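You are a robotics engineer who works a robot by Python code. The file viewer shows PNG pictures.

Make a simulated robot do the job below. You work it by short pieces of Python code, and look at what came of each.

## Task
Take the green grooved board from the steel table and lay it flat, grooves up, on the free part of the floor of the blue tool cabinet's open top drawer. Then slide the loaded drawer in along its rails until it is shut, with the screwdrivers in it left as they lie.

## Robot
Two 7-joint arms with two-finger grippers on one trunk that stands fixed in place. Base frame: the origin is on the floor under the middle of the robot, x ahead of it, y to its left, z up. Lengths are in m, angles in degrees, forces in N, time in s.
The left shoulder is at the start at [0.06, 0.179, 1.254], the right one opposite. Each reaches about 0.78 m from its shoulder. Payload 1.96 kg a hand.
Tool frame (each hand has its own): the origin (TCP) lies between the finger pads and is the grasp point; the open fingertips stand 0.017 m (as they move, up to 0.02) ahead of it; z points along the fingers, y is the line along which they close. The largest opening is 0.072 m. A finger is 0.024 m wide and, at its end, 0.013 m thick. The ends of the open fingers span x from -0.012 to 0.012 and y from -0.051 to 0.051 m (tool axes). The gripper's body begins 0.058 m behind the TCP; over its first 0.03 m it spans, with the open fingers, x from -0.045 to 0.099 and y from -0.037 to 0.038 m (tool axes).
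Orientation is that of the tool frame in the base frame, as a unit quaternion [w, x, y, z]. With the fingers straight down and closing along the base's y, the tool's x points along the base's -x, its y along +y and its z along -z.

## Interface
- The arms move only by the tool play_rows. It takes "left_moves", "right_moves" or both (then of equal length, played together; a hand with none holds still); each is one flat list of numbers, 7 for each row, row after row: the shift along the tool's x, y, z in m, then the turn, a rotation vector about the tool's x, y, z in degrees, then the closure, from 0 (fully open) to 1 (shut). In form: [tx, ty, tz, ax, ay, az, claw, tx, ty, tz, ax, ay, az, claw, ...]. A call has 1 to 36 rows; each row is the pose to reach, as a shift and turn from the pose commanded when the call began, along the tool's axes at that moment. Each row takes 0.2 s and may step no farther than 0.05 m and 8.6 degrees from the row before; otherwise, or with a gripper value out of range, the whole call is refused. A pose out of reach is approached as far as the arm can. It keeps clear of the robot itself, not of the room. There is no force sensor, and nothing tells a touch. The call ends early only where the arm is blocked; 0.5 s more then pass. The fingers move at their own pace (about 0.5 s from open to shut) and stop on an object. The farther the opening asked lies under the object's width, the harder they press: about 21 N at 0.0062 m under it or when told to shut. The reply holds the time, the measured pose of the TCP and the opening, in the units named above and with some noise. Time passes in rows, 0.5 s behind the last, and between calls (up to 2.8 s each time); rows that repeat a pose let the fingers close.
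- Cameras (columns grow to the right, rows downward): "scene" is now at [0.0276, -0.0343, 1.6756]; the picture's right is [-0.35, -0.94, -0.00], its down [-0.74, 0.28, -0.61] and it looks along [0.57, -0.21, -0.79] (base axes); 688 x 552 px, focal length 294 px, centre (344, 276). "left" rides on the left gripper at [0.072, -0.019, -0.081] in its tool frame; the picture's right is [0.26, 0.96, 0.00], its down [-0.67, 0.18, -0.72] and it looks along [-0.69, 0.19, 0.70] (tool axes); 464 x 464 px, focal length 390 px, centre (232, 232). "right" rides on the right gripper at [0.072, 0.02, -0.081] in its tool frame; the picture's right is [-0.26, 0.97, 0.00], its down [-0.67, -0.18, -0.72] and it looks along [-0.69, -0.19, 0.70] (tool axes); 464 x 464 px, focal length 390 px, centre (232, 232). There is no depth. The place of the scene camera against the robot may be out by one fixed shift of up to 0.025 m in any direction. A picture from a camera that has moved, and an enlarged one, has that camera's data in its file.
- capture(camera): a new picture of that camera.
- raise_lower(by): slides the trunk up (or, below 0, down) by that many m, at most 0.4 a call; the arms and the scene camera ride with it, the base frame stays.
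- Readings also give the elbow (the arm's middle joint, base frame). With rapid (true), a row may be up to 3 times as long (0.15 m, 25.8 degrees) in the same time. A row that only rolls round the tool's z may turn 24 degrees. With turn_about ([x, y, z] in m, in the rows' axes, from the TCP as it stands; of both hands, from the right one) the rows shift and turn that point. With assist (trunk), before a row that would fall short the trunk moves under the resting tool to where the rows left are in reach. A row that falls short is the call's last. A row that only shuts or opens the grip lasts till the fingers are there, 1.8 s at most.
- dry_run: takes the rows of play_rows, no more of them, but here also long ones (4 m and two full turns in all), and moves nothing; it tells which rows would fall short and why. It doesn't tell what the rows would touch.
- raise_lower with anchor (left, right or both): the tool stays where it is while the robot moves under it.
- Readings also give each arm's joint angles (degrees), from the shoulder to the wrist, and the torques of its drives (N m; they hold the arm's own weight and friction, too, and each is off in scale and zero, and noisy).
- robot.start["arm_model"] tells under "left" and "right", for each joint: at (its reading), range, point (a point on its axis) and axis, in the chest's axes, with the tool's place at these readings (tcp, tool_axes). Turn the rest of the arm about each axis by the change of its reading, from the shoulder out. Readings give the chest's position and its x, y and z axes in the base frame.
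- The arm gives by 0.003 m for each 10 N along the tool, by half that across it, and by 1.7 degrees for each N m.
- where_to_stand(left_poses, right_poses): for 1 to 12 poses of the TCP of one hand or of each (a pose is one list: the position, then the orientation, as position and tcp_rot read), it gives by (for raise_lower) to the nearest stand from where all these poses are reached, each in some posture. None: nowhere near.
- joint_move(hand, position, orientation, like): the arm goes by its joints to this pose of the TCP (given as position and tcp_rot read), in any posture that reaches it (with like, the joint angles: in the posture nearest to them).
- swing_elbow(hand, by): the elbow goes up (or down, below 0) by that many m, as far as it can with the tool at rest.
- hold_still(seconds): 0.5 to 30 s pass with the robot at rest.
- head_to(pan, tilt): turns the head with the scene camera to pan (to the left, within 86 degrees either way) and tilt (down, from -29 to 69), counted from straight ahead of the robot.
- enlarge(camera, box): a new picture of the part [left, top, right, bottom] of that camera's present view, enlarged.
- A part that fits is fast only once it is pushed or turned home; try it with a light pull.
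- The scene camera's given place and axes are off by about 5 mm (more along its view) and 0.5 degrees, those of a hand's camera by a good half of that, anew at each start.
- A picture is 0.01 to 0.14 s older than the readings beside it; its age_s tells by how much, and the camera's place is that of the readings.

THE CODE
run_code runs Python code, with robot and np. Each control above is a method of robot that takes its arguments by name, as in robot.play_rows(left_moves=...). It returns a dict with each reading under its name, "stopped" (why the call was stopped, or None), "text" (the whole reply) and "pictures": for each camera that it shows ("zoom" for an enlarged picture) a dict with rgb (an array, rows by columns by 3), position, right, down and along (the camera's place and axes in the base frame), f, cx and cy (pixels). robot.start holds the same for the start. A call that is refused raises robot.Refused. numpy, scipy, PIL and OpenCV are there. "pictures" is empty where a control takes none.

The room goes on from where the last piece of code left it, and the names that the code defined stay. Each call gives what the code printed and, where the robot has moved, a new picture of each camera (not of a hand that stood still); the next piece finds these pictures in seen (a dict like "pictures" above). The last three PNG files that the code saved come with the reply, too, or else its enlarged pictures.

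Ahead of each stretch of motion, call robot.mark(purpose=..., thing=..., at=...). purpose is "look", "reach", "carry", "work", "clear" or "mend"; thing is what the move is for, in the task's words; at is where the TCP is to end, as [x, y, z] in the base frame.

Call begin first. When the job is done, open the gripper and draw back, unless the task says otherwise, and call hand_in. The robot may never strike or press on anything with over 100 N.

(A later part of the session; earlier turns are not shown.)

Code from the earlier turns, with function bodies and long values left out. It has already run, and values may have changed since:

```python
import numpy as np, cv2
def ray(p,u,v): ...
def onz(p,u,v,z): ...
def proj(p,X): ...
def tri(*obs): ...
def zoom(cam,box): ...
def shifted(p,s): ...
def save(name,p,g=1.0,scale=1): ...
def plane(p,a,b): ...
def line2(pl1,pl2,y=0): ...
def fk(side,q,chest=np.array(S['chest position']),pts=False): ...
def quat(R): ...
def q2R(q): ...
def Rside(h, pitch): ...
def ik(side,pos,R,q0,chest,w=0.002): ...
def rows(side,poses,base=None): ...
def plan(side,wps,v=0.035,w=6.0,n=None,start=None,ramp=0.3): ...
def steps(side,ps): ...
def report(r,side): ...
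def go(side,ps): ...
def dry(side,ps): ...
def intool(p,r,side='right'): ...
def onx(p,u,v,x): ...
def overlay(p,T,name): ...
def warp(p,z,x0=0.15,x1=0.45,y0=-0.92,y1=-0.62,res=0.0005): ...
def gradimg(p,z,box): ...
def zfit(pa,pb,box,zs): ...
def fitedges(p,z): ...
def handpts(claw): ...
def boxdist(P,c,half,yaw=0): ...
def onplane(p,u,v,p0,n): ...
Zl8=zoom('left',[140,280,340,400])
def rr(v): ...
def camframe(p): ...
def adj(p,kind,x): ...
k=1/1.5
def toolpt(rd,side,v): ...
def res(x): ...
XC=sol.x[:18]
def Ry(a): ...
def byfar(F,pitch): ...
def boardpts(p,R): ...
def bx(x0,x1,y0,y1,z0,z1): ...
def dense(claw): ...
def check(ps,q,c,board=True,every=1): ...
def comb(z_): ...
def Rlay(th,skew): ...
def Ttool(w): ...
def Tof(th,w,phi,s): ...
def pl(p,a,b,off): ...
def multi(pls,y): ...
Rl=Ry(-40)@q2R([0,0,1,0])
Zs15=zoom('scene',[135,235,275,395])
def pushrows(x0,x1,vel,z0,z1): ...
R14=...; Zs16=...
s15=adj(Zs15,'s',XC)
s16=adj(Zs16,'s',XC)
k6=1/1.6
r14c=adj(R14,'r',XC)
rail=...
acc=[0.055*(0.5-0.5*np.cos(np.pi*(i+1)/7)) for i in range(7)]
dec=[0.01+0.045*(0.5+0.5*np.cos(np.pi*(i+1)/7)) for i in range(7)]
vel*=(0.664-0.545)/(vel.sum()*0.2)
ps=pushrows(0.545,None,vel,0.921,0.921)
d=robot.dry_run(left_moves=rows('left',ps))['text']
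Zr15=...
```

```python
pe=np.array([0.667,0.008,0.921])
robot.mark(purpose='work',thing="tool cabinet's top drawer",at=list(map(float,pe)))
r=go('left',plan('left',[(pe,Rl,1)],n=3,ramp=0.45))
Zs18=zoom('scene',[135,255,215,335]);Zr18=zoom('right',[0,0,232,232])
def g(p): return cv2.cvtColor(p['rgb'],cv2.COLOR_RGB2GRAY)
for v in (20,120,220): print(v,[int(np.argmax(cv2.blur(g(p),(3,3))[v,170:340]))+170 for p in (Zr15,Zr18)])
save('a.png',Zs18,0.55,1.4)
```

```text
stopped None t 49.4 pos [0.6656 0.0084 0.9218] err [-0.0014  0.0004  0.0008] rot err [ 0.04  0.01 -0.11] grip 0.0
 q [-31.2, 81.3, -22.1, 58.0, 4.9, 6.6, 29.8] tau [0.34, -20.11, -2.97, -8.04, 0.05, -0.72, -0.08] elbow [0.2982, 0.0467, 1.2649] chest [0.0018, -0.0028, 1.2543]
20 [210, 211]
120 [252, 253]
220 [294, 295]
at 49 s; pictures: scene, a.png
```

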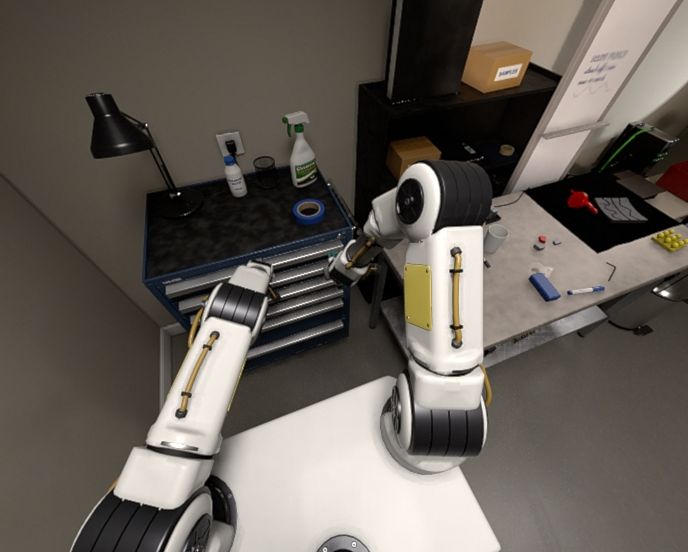

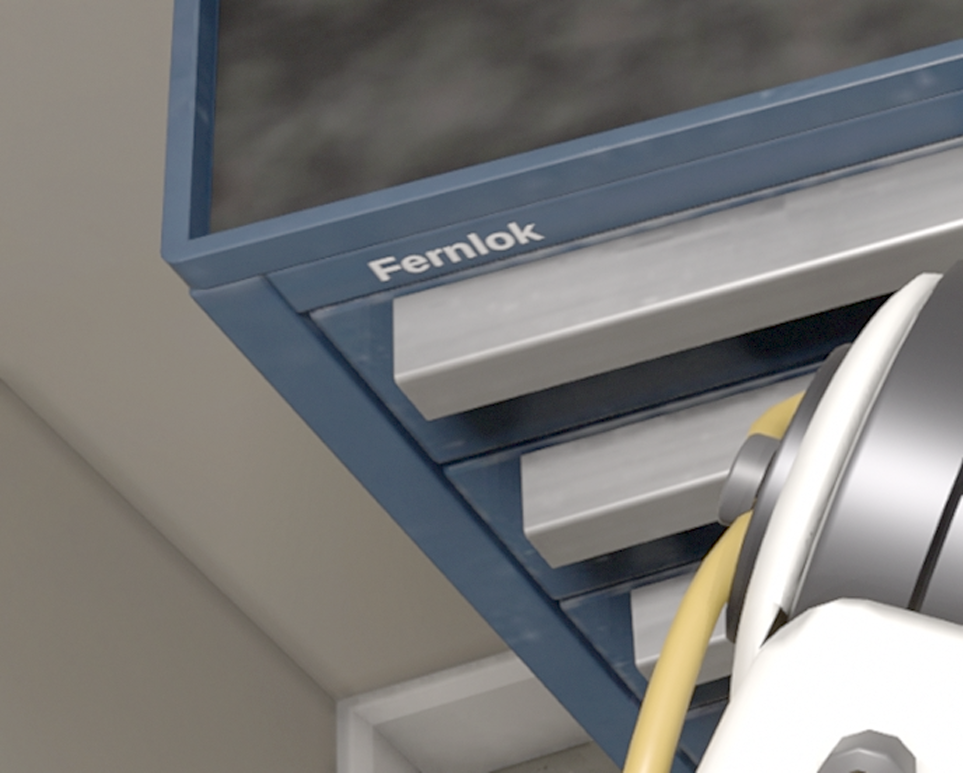

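```python
pf=np.array([0.545,0.04,0.985])
ps=plan('left',[([0.625,0.012,0.93],Rl,0.9),(pf,Rl,0.0)],v=0.028,ramp=0.35)
ps=[(p,R_,1.0 if i<2 else 0.0) for i,(p,R_,c_) in enumerate(ps)]
d=robot.dry_run(left_moves=rows('left',ps))['text'];print(steps('left',ps),d)
if 'every row is in reach' in d:
    robot.mark(purpose='clear',thing="tool cabinet's top drawer",at=list(map(float,pf)))
    r=go('left',ps)
    Zs19=zoom('scene',[135,255,215,335]);Zr19=zoom('right',[0,0,232,232]);Zs20=zoom('scene',[120,90,400,380])
    for v in (20,120,220): print(v,[int(np.argmax(cv2.blur(g(p),(3,3))[v,170:340]))+170 for p in (Zr15,Zr18,Zr19)])
    print(r['right_grip_width'],r['right_position'])
    save('a.png',Zs19,0.55,1.2);save('b.png',Zs20,0.7,1.3)
```

```text
(8, np.float64(0.02766044352090496), np.float64(0.0)) every row is in reach
stopped None t 51.5 pos [0.5426 0.0429 0.9837] err [-0.0024  0.0029 -0.0013] rot err [-0.07 -0.13 -0.15] grip 0.0719
 q [-44.1, 53.8, -26.4, 107.3, 1.4, -13.0, 33.0] tau [-0.43, -15.17, -3.32, -4.22, 0.34, -0.38, -0.06] elbow [0.2443, 0.0252, 1.3842] chest [0.0027, -0.001, 1.2527]
20 [210, 211, 210]
120 [252, 253, 252]
220 [294, 295, 294]
0.0717 [0.5019, -0.1969, 1.0342]
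at 51 s; pictures: scene, left, a.png, b.png
```

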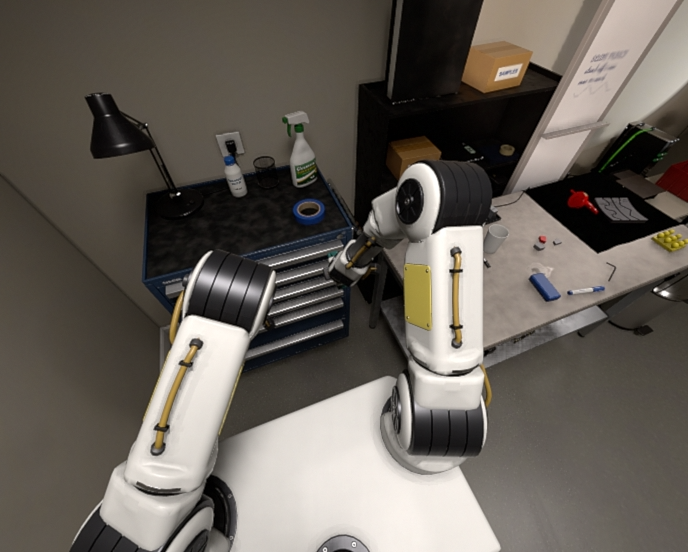

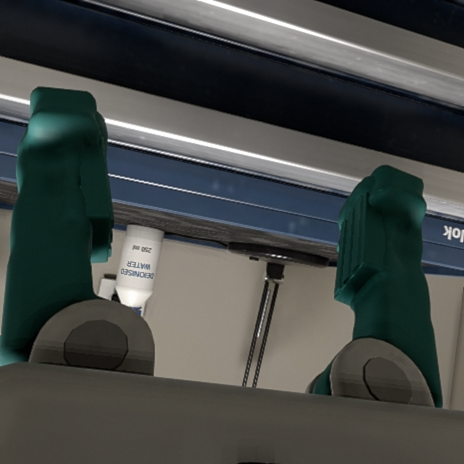

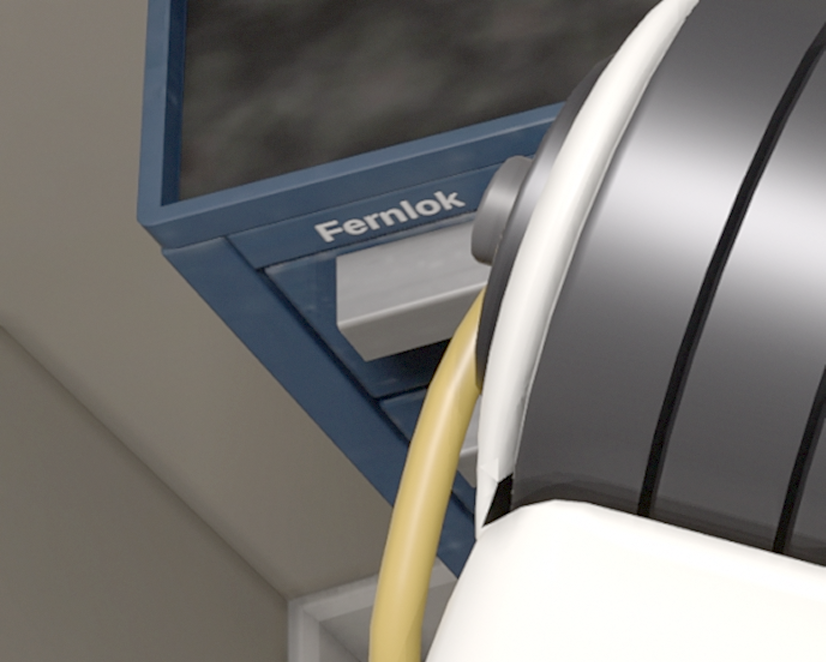

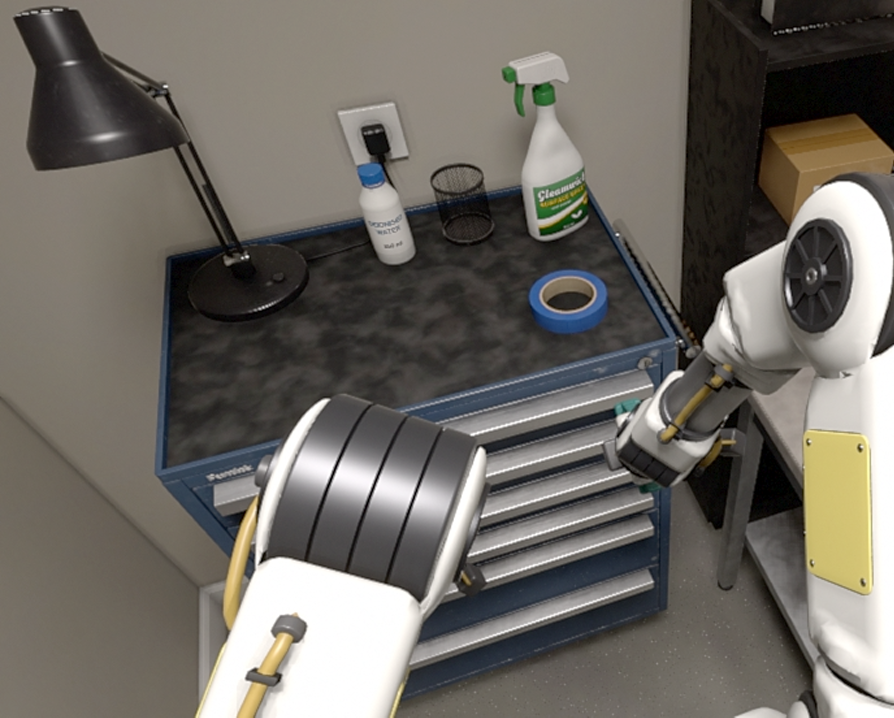

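Request:
hand_in()

```text
Handed in.
```

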